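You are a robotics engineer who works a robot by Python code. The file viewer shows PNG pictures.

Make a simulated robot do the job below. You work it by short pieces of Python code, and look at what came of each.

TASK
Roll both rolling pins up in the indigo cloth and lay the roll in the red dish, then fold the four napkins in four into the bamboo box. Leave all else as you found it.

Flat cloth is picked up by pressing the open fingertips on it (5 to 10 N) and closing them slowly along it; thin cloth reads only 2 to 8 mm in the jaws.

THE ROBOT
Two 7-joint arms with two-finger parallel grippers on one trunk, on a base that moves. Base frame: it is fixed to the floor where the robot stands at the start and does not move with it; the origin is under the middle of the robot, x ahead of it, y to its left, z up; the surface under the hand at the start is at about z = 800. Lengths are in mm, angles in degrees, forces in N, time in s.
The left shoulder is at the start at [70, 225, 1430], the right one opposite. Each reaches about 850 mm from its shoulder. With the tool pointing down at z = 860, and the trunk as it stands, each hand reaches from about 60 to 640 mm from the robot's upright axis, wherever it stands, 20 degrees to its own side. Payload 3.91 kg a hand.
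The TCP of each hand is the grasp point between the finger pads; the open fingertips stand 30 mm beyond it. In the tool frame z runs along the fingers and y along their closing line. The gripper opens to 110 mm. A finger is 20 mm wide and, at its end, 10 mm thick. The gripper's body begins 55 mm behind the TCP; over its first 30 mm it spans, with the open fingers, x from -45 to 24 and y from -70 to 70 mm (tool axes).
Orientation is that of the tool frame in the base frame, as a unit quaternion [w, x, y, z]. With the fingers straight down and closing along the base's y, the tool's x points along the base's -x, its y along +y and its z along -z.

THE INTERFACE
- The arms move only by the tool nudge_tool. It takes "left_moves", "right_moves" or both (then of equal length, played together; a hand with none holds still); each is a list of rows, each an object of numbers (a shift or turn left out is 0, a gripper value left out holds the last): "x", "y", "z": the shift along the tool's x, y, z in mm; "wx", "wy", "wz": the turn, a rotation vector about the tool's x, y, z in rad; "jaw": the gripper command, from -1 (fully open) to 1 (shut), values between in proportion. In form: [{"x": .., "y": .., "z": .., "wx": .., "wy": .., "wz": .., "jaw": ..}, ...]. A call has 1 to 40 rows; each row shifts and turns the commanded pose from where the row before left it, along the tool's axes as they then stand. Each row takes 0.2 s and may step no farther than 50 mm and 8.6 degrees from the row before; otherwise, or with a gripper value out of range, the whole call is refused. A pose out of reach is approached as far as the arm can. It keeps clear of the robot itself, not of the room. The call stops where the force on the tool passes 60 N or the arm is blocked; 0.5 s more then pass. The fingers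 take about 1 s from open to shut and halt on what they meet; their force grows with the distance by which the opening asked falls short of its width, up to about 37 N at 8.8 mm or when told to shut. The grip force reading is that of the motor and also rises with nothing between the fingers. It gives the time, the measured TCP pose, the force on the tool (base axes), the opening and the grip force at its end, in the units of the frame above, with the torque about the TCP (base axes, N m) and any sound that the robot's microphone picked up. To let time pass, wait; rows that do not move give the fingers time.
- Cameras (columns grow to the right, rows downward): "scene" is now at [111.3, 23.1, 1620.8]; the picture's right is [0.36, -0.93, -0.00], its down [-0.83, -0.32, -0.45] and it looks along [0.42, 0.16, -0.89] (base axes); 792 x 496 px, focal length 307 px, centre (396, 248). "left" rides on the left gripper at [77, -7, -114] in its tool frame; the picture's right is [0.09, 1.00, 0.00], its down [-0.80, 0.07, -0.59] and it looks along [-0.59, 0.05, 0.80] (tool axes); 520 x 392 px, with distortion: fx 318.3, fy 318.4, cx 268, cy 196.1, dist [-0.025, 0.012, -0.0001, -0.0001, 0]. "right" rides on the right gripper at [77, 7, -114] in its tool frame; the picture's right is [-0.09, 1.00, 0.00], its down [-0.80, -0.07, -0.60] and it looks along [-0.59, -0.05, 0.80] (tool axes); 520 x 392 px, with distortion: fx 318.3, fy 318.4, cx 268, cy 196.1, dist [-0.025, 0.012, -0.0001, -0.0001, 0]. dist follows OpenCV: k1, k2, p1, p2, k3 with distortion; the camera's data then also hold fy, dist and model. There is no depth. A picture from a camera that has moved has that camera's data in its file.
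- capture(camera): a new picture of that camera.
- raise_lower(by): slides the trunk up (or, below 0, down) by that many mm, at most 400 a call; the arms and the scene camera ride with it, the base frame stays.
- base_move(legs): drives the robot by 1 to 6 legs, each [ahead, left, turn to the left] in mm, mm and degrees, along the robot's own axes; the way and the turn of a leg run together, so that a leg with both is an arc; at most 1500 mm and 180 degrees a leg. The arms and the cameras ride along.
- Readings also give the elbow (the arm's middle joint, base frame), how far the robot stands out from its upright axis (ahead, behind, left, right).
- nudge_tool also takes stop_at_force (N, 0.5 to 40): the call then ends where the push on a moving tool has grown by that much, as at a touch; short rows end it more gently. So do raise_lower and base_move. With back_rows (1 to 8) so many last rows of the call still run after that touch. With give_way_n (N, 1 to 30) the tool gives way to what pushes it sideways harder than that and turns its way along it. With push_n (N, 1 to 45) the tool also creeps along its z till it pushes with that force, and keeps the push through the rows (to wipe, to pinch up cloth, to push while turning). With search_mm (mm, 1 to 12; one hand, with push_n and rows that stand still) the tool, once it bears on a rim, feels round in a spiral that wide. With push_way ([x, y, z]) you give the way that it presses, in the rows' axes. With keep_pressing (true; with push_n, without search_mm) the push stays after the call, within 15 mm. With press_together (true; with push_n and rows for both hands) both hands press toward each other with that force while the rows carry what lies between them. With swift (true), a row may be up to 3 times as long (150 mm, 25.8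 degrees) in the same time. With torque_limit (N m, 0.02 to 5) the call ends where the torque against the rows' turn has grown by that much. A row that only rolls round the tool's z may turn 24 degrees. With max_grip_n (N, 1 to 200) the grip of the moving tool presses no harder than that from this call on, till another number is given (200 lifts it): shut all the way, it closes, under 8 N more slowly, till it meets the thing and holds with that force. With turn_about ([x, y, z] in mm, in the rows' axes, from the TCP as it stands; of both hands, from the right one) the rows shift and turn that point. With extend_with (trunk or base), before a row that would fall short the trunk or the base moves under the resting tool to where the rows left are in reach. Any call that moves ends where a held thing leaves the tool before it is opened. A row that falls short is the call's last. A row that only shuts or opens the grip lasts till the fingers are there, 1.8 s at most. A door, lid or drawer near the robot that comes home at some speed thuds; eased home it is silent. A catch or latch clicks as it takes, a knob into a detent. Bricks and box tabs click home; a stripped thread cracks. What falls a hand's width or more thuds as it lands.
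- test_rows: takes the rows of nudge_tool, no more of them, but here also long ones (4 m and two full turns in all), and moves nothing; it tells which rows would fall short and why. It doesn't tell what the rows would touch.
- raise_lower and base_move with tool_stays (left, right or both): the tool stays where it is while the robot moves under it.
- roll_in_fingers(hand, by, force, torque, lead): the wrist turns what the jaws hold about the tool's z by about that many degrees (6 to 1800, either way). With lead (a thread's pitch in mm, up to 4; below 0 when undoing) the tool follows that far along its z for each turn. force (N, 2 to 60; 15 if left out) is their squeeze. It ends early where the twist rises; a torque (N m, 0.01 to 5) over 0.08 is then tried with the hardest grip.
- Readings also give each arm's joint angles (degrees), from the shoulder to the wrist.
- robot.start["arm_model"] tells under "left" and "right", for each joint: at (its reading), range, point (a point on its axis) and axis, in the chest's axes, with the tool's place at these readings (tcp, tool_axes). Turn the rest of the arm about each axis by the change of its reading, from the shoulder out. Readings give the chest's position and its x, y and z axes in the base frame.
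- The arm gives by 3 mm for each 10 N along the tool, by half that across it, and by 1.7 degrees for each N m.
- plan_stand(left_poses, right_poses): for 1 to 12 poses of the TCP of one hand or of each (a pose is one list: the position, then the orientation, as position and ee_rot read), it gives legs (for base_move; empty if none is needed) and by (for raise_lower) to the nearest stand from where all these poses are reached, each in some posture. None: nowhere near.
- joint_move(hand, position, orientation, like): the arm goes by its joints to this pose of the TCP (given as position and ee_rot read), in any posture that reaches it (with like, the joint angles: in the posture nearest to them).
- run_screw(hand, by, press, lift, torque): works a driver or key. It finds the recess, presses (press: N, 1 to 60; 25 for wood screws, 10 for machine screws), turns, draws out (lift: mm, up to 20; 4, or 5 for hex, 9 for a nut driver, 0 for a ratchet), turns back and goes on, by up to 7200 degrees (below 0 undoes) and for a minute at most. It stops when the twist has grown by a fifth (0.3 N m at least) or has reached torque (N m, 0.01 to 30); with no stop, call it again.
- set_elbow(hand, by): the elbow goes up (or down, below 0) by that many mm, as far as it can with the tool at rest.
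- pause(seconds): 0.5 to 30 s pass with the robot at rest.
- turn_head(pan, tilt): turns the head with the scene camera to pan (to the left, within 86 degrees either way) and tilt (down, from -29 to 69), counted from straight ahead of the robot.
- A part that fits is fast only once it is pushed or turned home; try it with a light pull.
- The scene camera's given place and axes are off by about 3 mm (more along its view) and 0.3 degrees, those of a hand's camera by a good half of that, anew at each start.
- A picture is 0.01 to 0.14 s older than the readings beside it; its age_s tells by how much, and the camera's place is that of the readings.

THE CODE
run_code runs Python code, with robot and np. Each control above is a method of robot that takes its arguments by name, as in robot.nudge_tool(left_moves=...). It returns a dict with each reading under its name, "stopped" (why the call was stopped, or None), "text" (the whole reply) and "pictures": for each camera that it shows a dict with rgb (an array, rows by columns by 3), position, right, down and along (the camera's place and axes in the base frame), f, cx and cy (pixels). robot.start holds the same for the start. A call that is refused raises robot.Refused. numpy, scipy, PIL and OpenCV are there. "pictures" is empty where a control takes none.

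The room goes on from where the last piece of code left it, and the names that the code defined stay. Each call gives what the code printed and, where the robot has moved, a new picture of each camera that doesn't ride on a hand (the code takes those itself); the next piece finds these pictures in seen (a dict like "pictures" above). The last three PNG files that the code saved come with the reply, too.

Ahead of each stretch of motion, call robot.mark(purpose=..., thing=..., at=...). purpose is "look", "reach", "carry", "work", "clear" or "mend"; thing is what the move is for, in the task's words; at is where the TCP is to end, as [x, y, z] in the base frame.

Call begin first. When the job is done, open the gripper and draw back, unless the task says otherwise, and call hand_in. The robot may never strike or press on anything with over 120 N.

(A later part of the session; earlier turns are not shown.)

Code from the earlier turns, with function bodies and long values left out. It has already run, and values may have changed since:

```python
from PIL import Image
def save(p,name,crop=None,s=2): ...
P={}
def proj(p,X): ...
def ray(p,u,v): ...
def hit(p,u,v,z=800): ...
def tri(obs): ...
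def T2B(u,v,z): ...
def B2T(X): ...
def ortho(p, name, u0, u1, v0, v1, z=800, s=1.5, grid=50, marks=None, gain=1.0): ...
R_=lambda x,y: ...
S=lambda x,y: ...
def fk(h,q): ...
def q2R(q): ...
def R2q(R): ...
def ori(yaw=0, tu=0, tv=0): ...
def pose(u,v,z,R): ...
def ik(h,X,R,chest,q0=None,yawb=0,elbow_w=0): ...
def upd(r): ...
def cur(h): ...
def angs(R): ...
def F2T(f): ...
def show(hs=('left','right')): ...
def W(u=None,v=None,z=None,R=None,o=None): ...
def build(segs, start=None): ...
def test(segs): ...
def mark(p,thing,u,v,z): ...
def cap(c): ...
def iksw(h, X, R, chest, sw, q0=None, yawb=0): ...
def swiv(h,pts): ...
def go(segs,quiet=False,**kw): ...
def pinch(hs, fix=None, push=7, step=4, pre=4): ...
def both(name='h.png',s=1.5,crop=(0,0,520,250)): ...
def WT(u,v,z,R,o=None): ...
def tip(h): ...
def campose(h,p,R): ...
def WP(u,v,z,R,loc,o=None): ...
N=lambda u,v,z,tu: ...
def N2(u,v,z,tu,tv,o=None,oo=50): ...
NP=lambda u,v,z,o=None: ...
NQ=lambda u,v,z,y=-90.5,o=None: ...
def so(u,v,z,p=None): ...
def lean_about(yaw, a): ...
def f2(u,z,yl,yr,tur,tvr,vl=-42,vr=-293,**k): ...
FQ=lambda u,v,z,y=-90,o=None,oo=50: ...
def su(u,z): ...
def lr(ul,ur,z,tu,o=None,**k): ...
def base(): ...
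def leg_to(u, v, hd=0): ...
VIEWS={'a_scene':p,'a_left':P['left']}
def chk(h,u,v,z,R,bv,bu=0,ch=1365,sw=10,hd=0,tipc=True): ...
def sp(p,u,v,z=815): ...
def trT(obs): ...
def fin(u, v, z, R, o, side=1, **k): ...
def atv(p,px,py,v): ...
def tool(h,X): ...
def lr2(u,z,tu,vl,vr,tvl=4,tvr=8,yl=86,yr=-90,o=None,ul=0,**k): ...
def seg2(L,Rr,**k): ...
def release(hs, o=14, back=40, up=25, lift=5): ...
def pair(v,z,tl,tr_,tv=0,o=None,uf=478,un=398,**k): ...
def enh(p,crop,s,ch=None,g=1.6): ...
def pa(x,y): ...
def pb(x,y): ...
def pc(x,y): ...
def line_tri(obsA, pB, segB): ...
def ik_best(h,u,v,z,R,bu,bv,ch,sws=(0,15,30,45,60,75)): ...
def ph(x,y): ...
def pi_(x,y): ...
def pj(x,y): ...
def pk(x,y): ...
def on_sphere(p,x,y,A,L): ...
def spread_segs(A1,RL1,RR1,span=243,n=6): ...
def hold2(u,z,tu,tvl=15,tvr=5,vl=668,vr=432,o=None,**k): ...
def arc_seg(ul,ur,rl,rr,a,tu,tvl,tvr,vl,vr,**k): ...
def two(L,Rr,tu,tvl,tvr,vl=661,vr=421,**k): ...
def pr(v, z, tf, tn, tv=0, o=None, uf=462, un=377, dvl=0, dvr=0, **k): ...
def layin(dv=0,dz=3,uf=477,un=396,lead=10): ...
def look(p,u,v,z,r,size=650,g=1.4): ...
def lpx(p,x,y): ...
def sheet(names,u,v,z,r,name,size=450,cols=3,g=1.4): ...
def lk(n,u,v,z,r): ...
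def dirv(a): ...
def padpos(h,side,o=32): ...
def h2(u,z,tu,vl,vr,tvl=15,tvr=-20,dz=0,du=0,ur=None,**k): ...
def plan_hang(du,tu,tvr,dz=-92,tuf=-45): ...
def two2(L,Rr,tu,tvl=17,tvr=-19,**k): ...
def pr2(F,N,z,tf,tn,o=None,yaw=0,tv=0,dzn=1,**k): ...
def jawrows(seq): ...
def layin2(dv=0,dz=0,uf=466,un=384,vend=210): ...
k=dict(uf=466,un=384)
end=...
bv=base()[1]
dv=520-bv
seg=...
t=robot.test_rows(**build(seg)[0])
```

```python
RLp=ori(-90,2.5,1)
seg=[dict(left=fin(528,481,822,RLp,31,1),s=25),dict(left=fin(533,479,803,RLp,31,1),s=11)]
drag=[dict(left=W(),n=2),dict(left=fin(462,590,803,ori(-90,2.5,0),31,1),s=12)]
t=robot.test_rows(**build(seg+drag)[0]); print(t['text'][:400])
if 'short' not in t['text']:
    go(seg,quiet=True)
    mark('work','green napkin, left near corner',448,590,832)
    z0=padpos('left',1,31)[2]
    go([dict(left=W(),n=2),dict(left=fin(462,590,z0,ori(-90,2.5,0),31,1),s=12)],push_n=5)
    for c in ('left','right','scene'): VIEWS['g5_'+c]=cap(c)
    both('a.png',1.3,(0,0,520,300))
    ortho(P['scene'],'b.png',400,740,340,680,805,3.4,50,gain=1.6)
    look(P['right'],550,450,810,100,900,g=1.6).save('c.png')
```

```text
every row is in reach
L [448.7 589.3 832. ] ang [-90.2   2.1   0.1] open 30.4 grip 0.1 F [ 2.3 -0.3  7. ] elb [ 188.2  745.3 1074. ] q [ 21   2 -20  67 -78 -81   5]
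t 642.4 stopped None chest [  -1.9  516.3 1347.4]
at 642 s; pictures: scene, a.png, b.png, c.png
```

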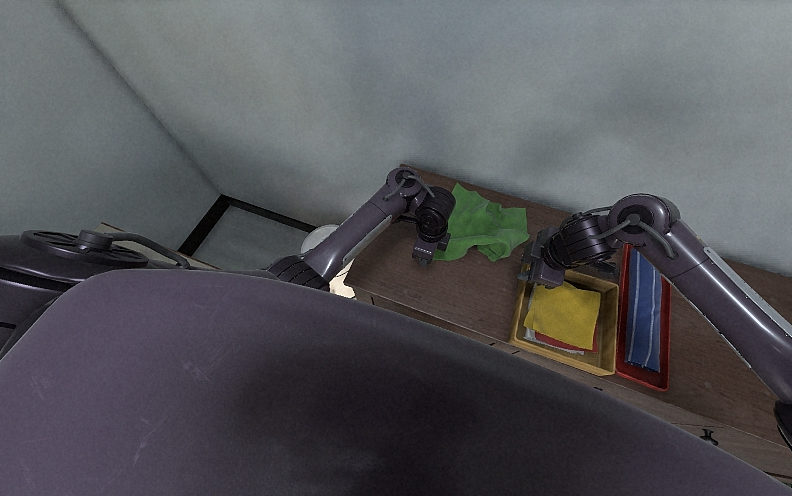

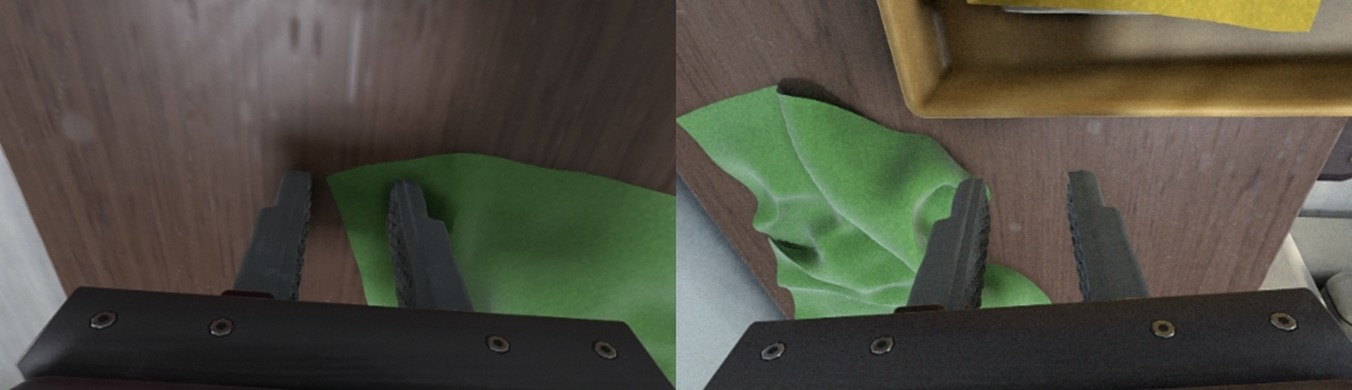

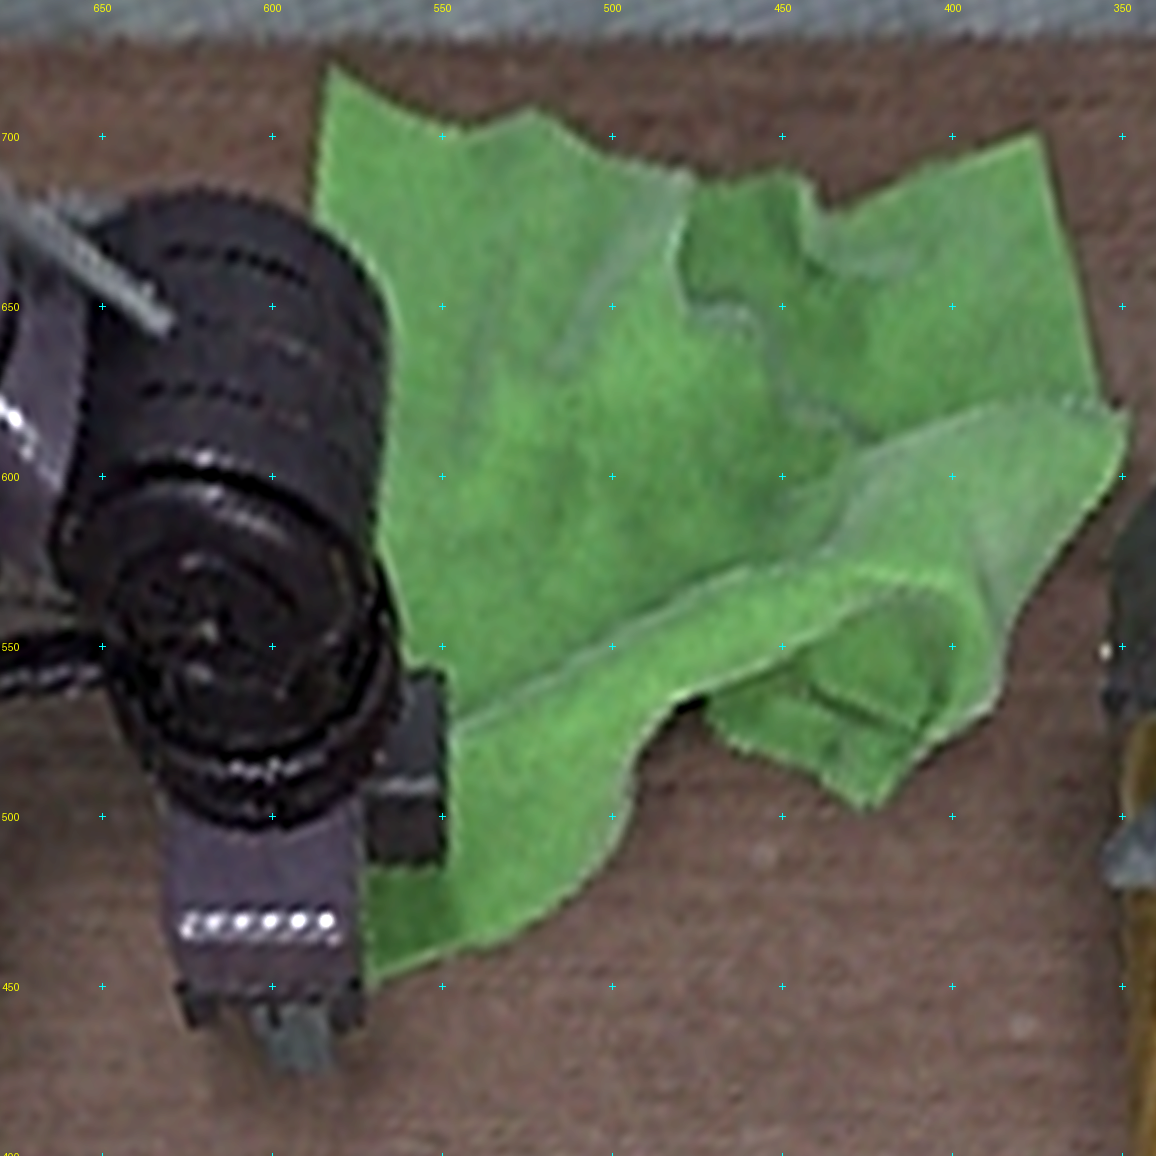

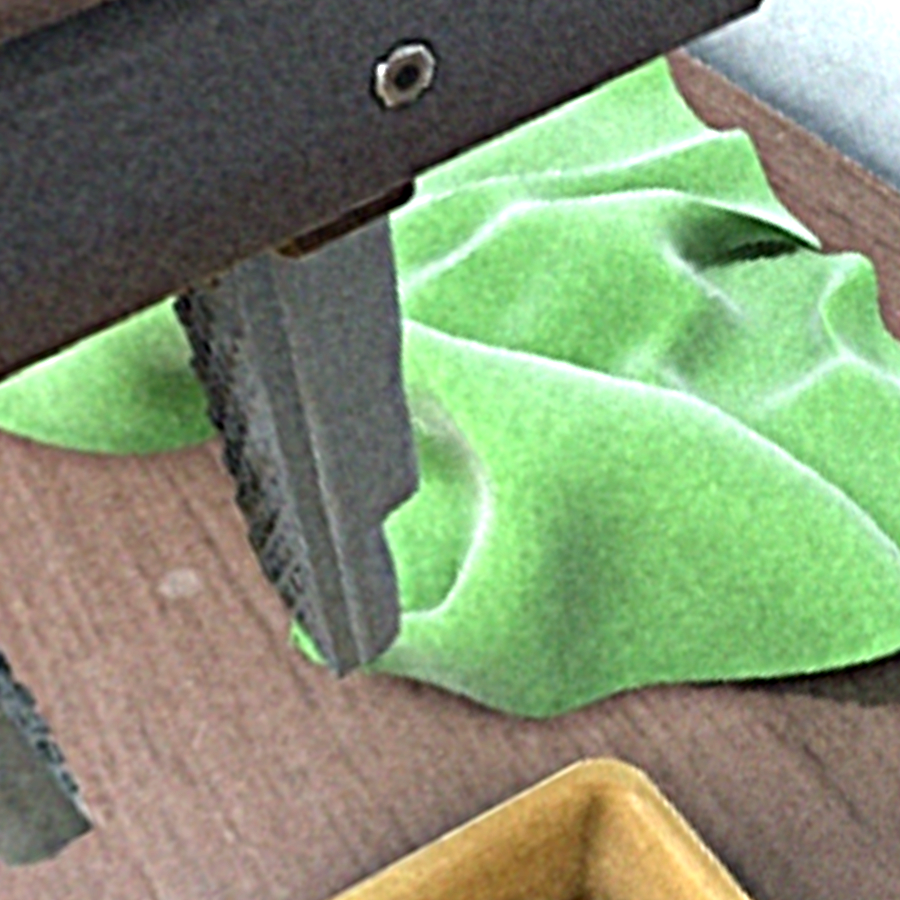

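```python
mark('reach','green napkin, right near corner',515,425,832)
seg=[dict(right=WT(503,408,862,ori(95,-2,-4),32),s=25)]
t=robot.test_rows(**build(seg)[0]); print(t['text'][:400])
go(seg)
VIEWS['g6_right']=cap('right')
enh(P['right'],(140,40,400,235),5,g=1.6).save('a.png')
ortho(P['right'],'b.png',470,600,370,510,803,7,20,gain=1.5)
```

```text
every row is in reach
R [502.2 406.5 891.5] ang [94.9 -2.1 -3.8] open 30.4 grip 0.1 F [-0.2  0.7 -0.2] elb [ 298.2  178.7 1198. ] q [ 56  26 -73  73 -76 -27  33]
t 643.6 stopped None chest [  -1.2  516.3 1348.1]
at 644 s; pictures: scene, a.png, b.png
```

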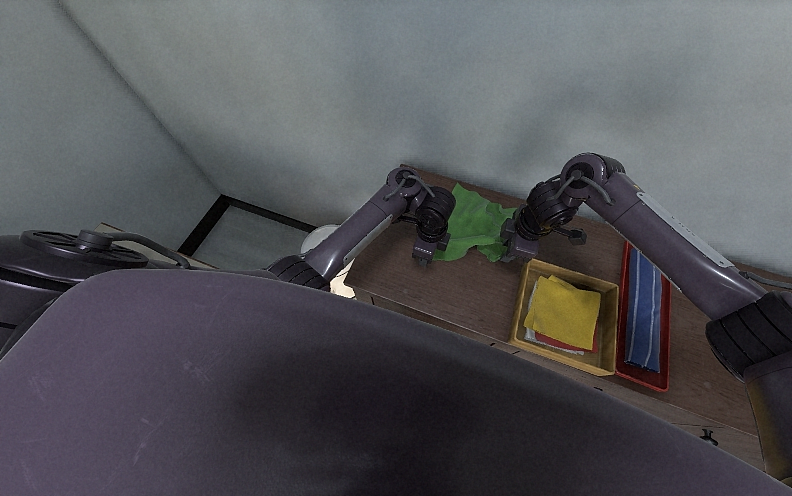

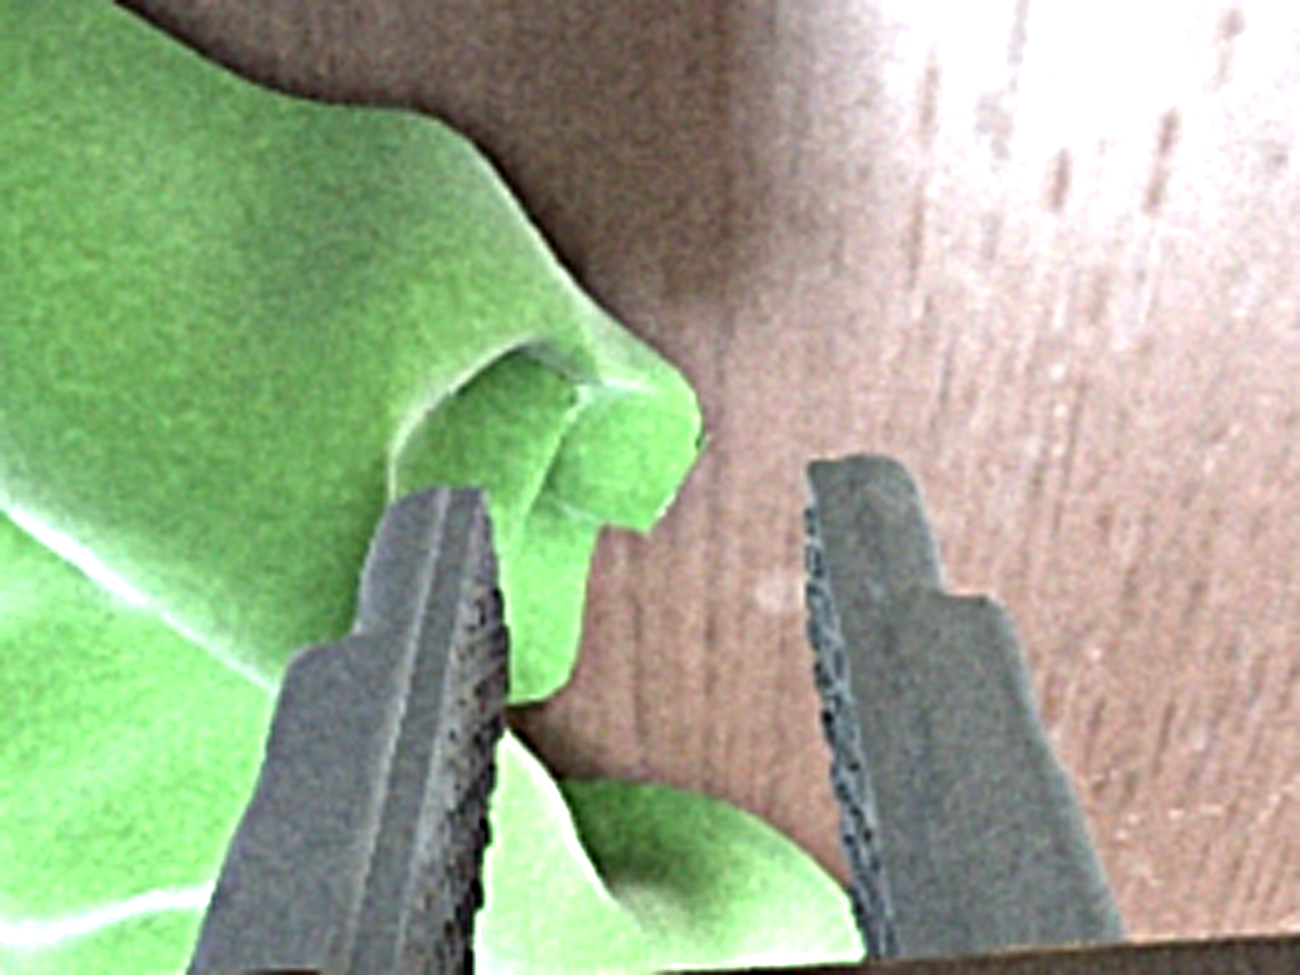

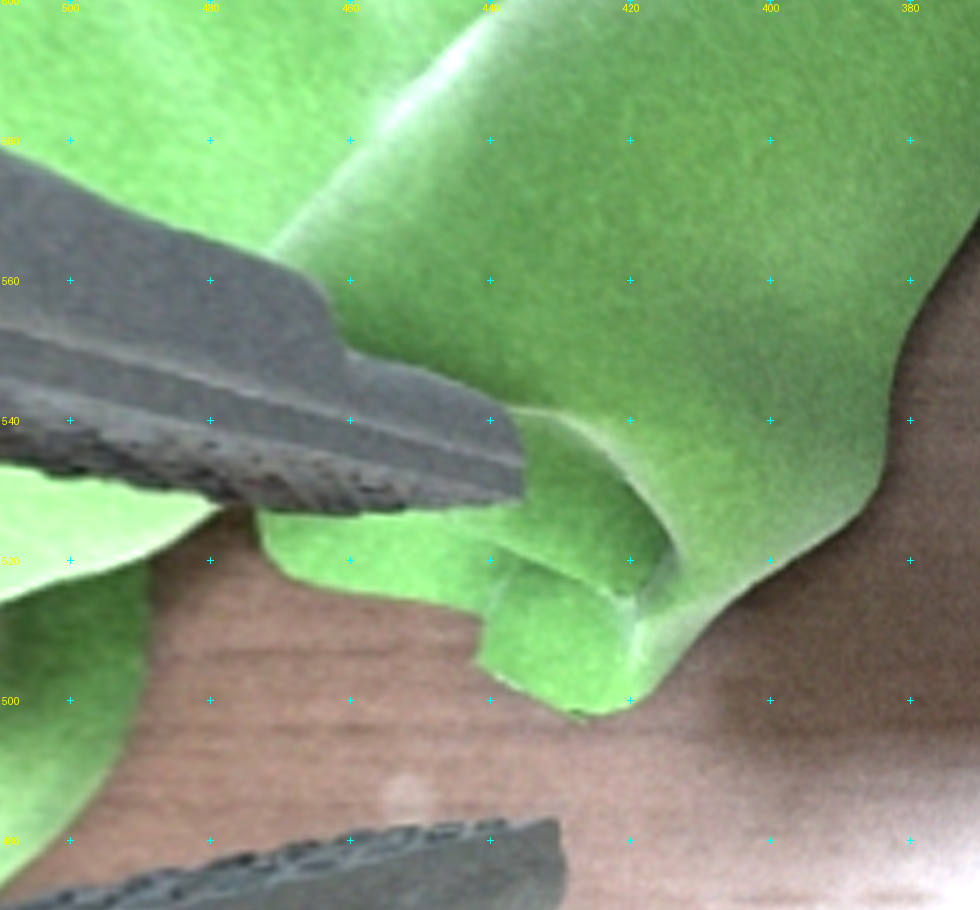

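```python
RRp=ori(92,2.5,0)
seg=[dict(right=fin(524,403,825,RRp,31,-1),s=20),dict(right=fin(526,402,803,RRp,31,-1),s=9)]
t=robot.test_rows(**build(seg)[0]); print(t['text'][:300])
go(seg,quiet=True)
cap('right'); enh(P['right'],(140,40,400,235),4,g=1.6).save('c.png')
mark('work','green napkin, near corners',375,545,832)
zl,zr=padpos('left',1,31)[2],padpos('right',-1,31)[2]
seg=[dict(left=W(),right=W(),n=2),dict(left=fin(372,662,zl,ori(-90,2.5,0),31,1),right=fin(400,420,zr,ori(90,2.5,0),31,-1),s=12)]
t=robot.test_rows(**build(seg)[0]); print(t['text'][:300])
if 'short' not in t['text']:
    go(seg,push_n=5); print(padpos('left',1,31),padpos('right',-1,31))
    for c in ('left','right','scene'): VIEWS['g7_'+c]=cap(c)
    enh(P['right'],(140,40,420,235),4.5,g=1.6).save('a.png')
    ortho(P['scene'],'b.png',310,700,340,730,805,3,50,gain=1.6)
```

```text
every row is in reach
every row is in reach
L [356.4 662.2 832.3] ang [-90.3   2.4   0.2] open 30.4 grip 0.1 F [ 1.7 -3.4  4.3] elb [  67.1  723.8 1048. ] q [ -3  -4   3  91 -85 -94  -8]
R [386.3 421.6 832.6] ang [90.3  2.2  0.1] open 30.7 grip 0.8 F [2.  1.  4.7] elb [ 261.4  170.6 1157. ] q [ 45  28 -77  85 -76 -36  48]
t 648.3 stopped None chest [  -2.9  517.2 1348.1]
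[370.7 662.  801.7] [400.7 421.6 802. ]
at 648 s; pictures: scene, c.png, a.png, b.png
```

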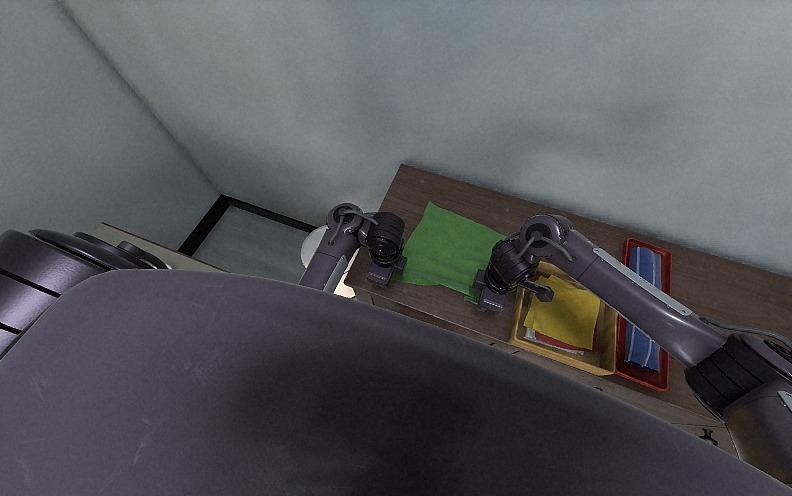

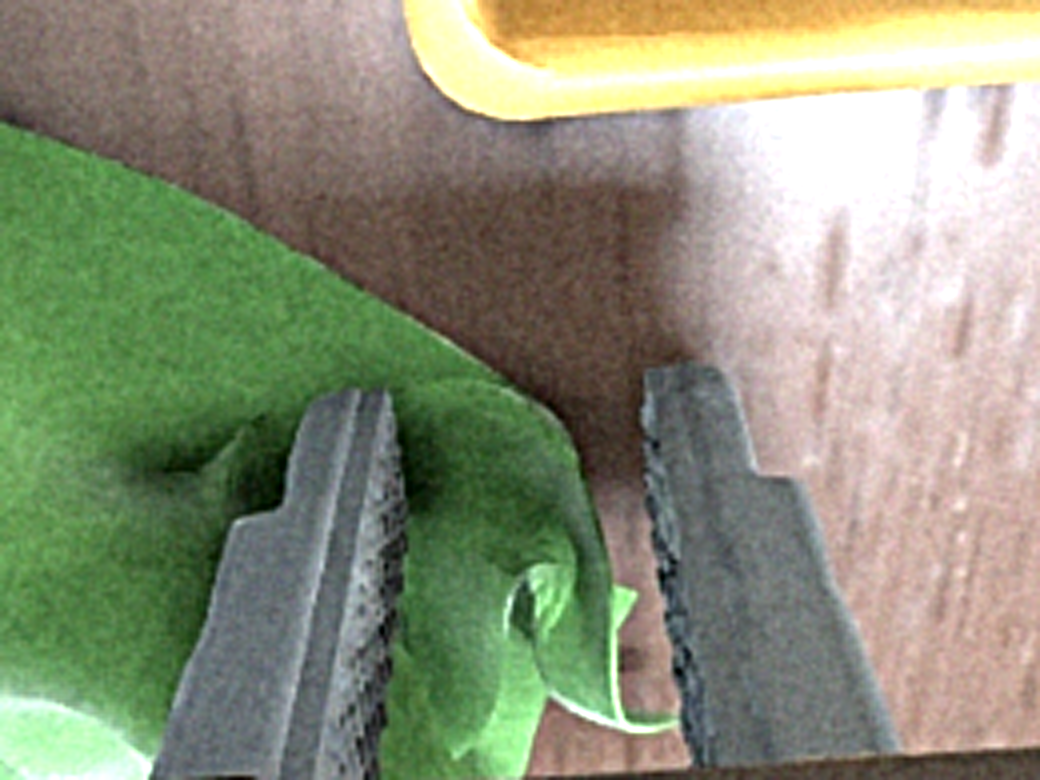

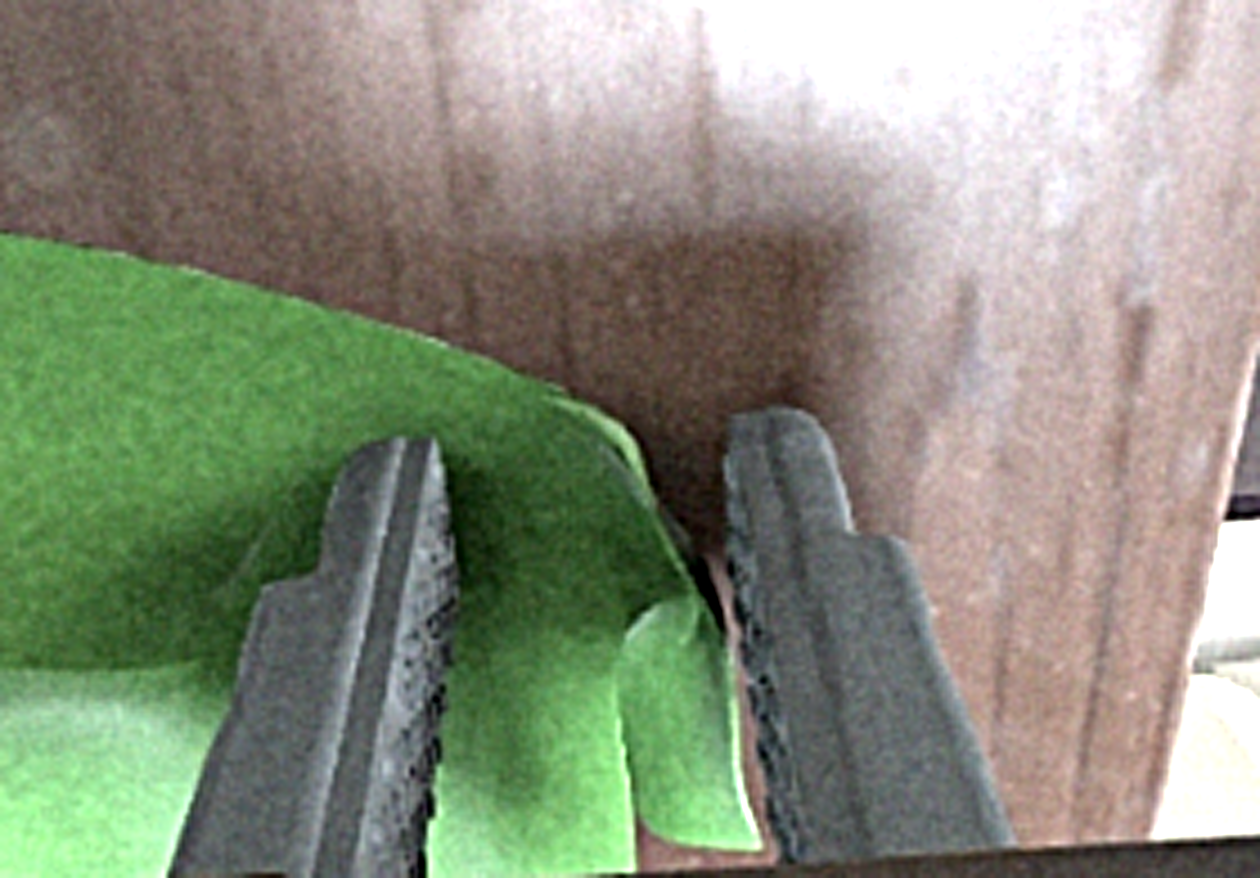

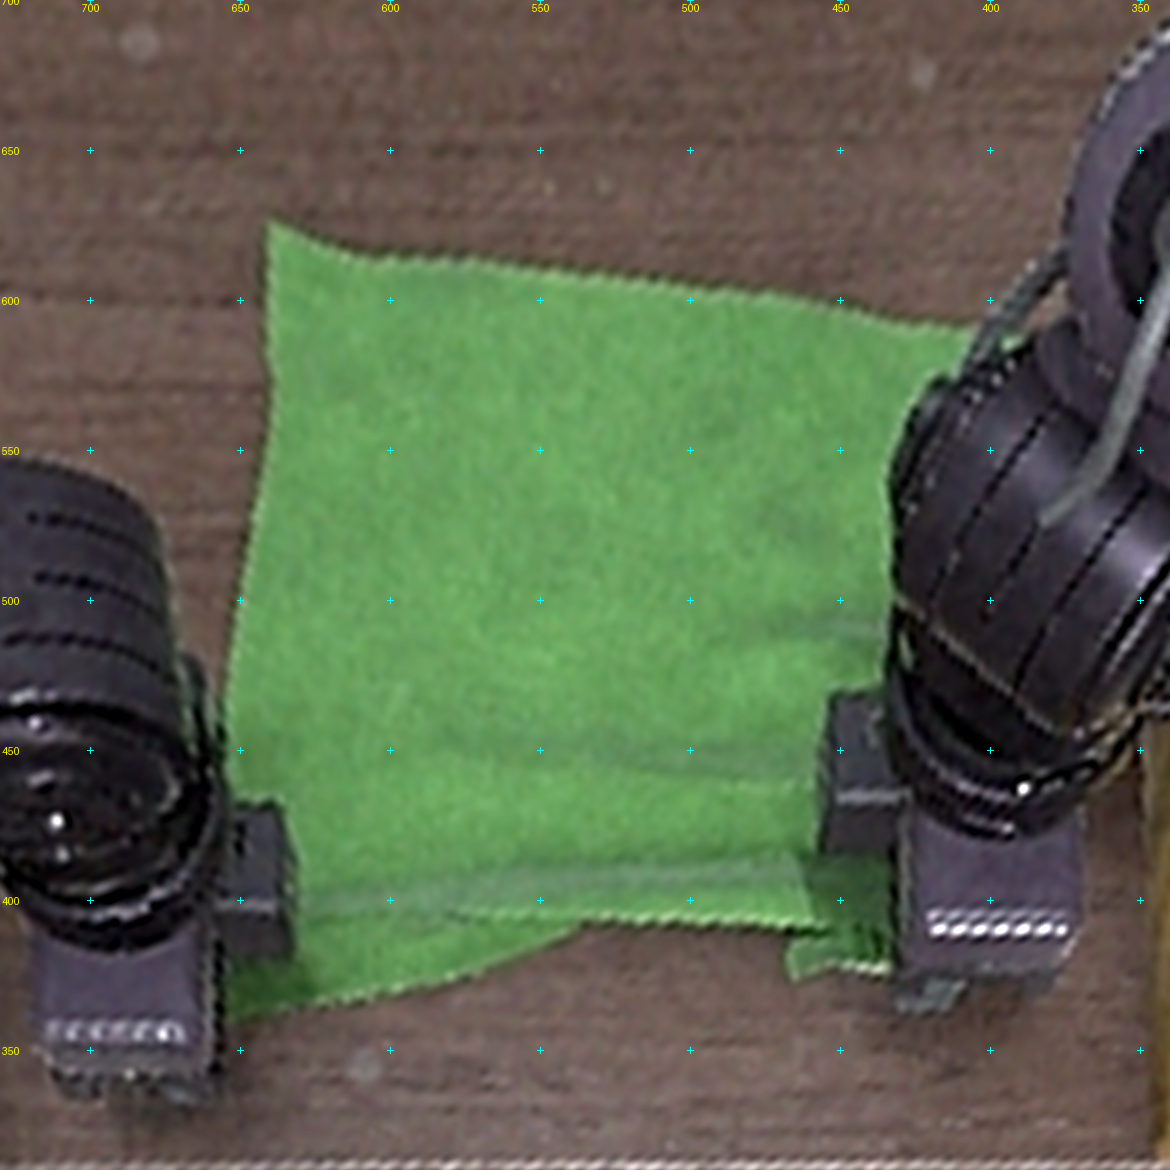

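```python
sheet(['g7_scene','g7_left','g7_right'],385,450,808,55,'a.png',size=450,cols=3,g=1.8)
ortho(P['right'],'b.png',350,440,390,490,803,10,10,gain=1.6)
print(np.round(B2T(P['right']['position'])),np.round(B2T(P['scene']['position'])))
pR=P['right'];pS=P['scene']
def so(u,v): return sp(pS,u,v,805)
print('tip',trT([(pR,140+762/4.5,40+850/4.5),so(373,465.5)]))
```

```text
[385. 345. 947.] [ 106.  540. 1539.]
tip (array([367.8, 466.3, 816.4]), [array([-1.6,  1.1]), array([0.1, 0.4])])
at 648 s; pictures: a.png, b.png
```

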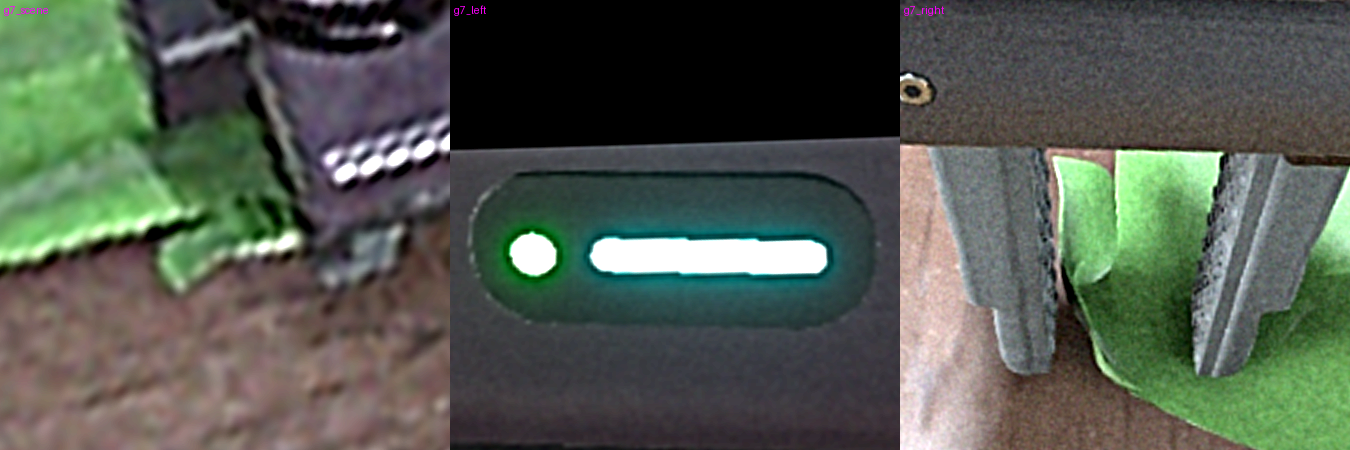

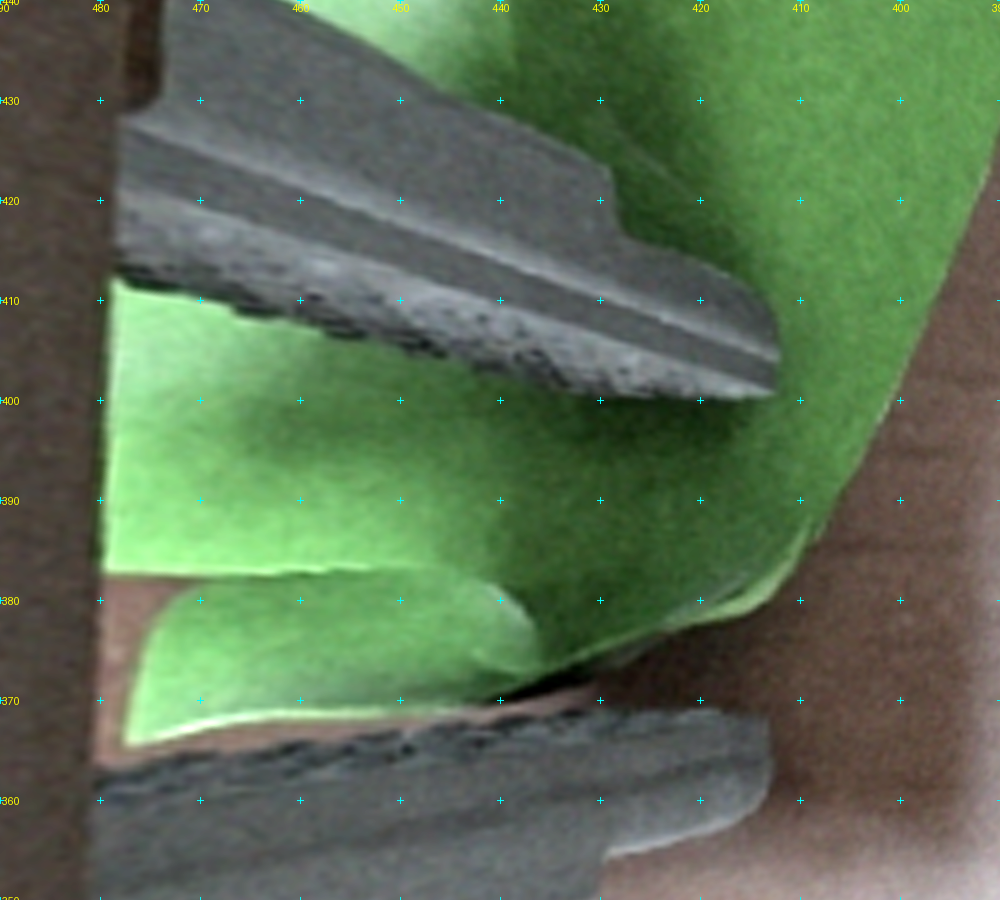

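```python
RRp=ori(88,2.5,0)
mark('mend','green napkin, right near corner',352,456,832)
seg=[dict(right=fin(398,426,822,RRp,31,-1),n=2),dict(right=fin(373,455,826,RRp,31,-1),n=2),dict(right=fin(371,456,815,RRp,31,-1),n=2),dict(right=fin(367,456,803,RRp,31,-1),n=2)]
t=robot.test_rows(**build(seg)[0]); print(t['text'][:300])
go(seg[:2])
VIEWS['g8_right']=cap('right'); enh(P['right'],(140,40,420,235),4.5,g=1.6).save('a.png')
ortho(P['right'],'b.png',340,440,390,510,803,9,10,gain=1.6)
```

```text
every row is in reach
R [357.7 454.1 854.5] ang [88.   3.  -0.1] open 30.4 grip 0.1 F [ 0.4  0.  -1.2] elb [ 288.   184.4 1179. ] q [ 53  25 -88  91 -77 -31  64]
t 650.1 stopped None chest [  -2.2  517.2 1348.3]
at 650 s; pictures: scene, a.png, b.png
```

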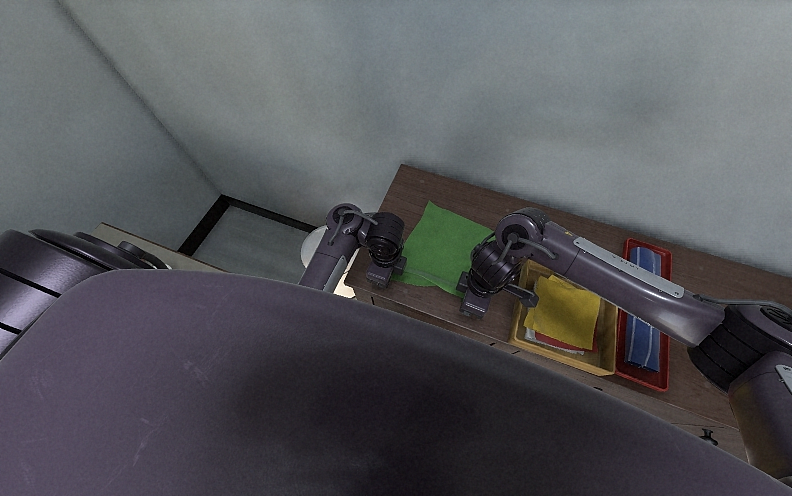

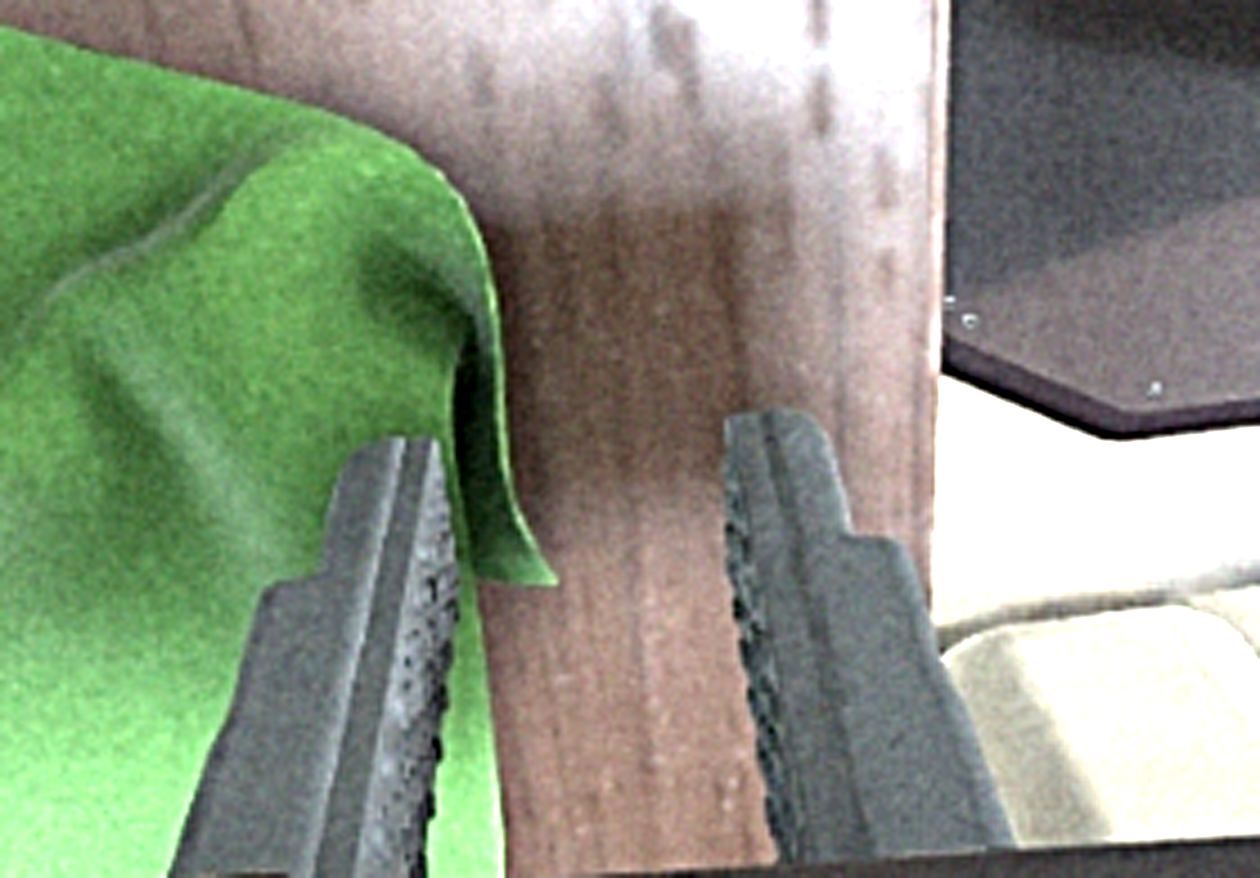

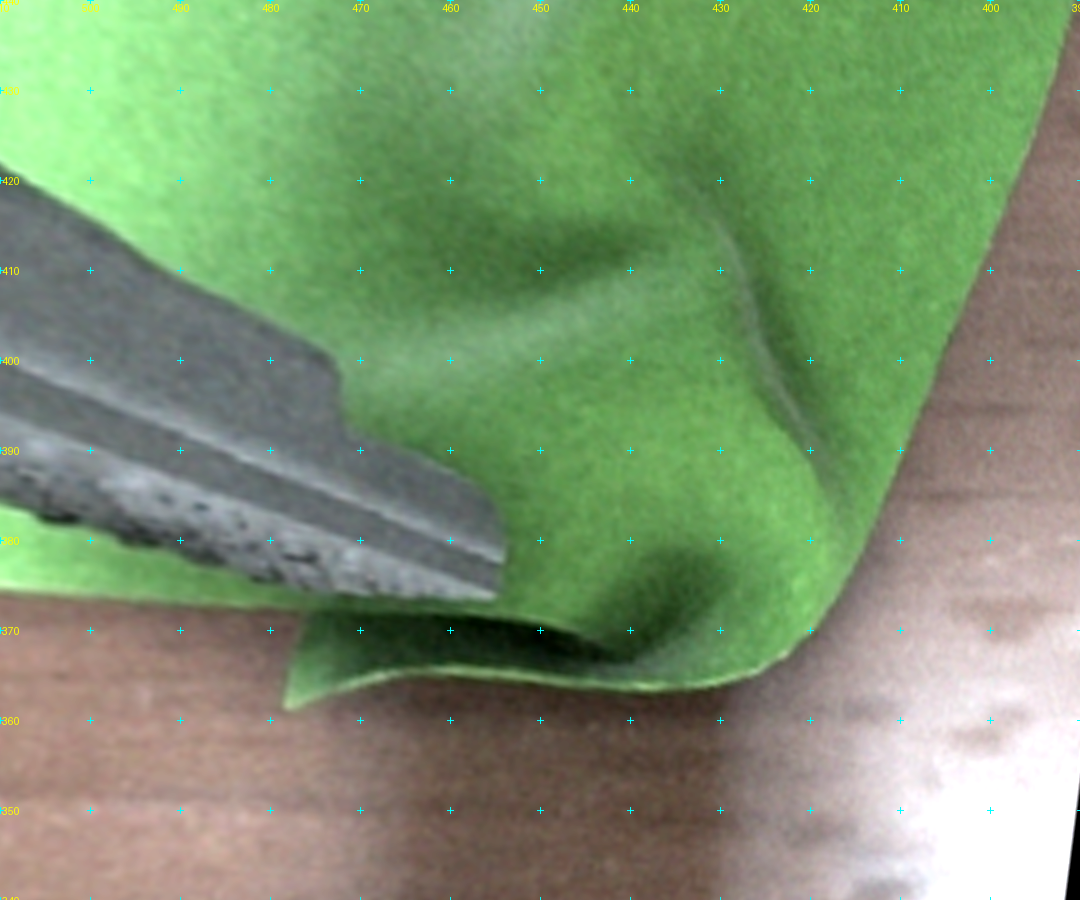

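```python
seg=[dict(right=fin(365,457,820,RRp,31,-1),n=1),dict(right=fin(361,457,811,RRp,31,-1),n=2),dict(right=fin(357.5,457,802.5,RRp,31,-1),n=2)]
go(seg); print(padpos('right',-1,31))
VIEWS['g9_right']=cap('right'); enh(P['right'],(140,40,420,235),4.5,g=1.6).save('a.png')
enh(cap('scene'),(430,260,520,330),12,g=1.8).save('b.png')
```

```text
R [343.7 457.4 833.1] ang [87.5  2.4  0.3] open 30.4 grip 0.0 F [-0.1 -1.3 -0.4] elb [ 288.6  188.4 1178. ] q [ 53  24 -93  90 -72 -32  65]
t 651.6 stopped None chest [  -2.3  517.2 1348.3]
[357.9 456.6 802.5]
at 652 s; pictures: scene, a.png, b.png
```

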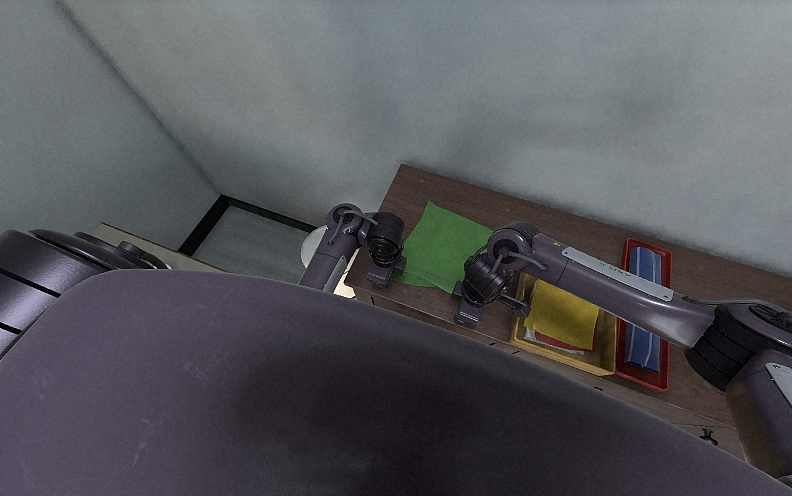

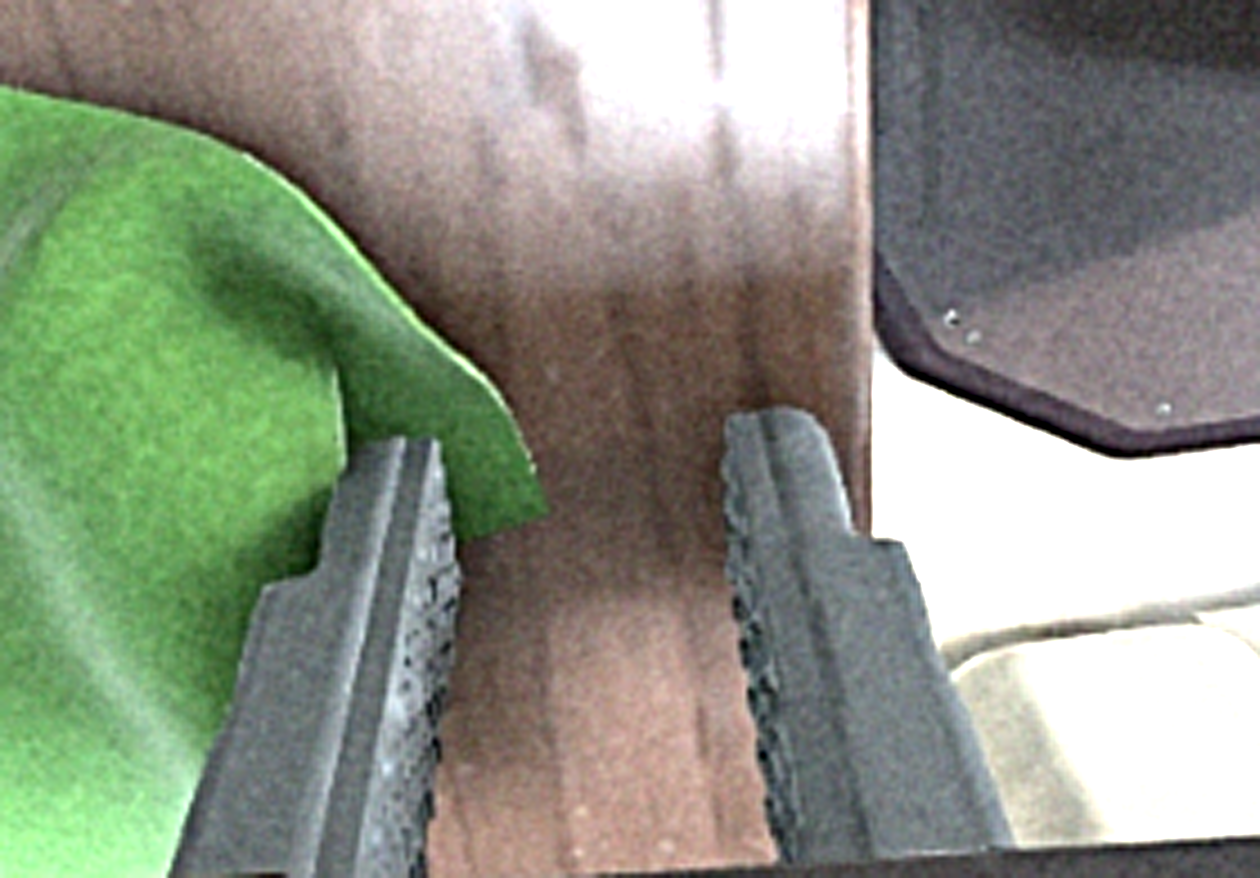

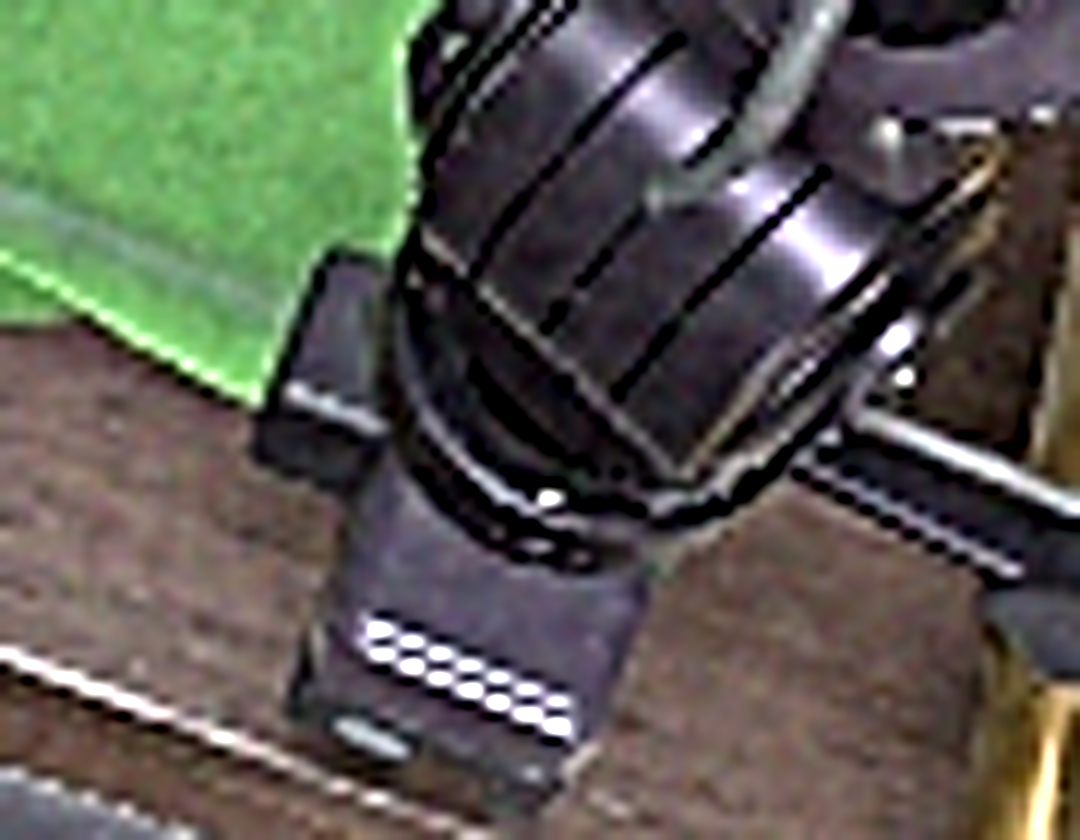

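```python
mark('work','green napkin, near corners',305,545,832)
zl,zr=padpos('left',1,31)[2],padpos('right',-1,31)[2]
RR4=ori(125,*(2.5*dirv(35)))
seg=[dict(left=W(),right=W(),n=2),dict(left=fin(321,669,zl,ori(-90,2.5,0),31,1),right=fin(319,426,zr,RR4,31,-1),s=7,r=6)]
t=robot.test_rows(**build(seg)[0]); print(t['text'][:300])
if 'short' not in t['text']:
    go(seg,push_n=5); print(padpos('left',1,31),padpos('right',-1,31))
    for c in ('left','right','scene'): VIEWS['g10_'+c]=cap(c)
    a=ortho(P['left'],None,270,390,620,720,801.5,6,10,gain=1.7); b=ortho(P['right'],None,270,390,380,480,801.5,6,10,gain=1.7)
    im=Image.new('RGB',(a.width*2,a.height));im.paste(a,(0,0));im.paste(b,(a.width,0));im.save('a.png')
    ortho(P['scene'],'b.png',280,670,340,730,805,3,50,gain=1.6)
```

```text
every row is in reach
L [307.2 669.  832.5] ang [-89.7   2.8  -0.1] open 30.4 grip 0.1 F [ 2.9 -0.7  4.5] elb [  18.8  725.7 1052. ] q [-12  -4   3 100 -85 -93  -8]
R [308.8 418.5 832.1] ang [125.3   1.7   1. ] open 30.7 grip 0.6 F [1.2 1.3 4.7] elb [ 282.4  150.9 1197. ] q [  56   32 -101  101  -67  -32   30]
t 654.3 stopped None chest [  -2.8  517.3 1348.3]
[321.2 669.1 801.8] [320.6 426.9 801.6]
at 654 s; pictures: scene, a.png, b.png
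```

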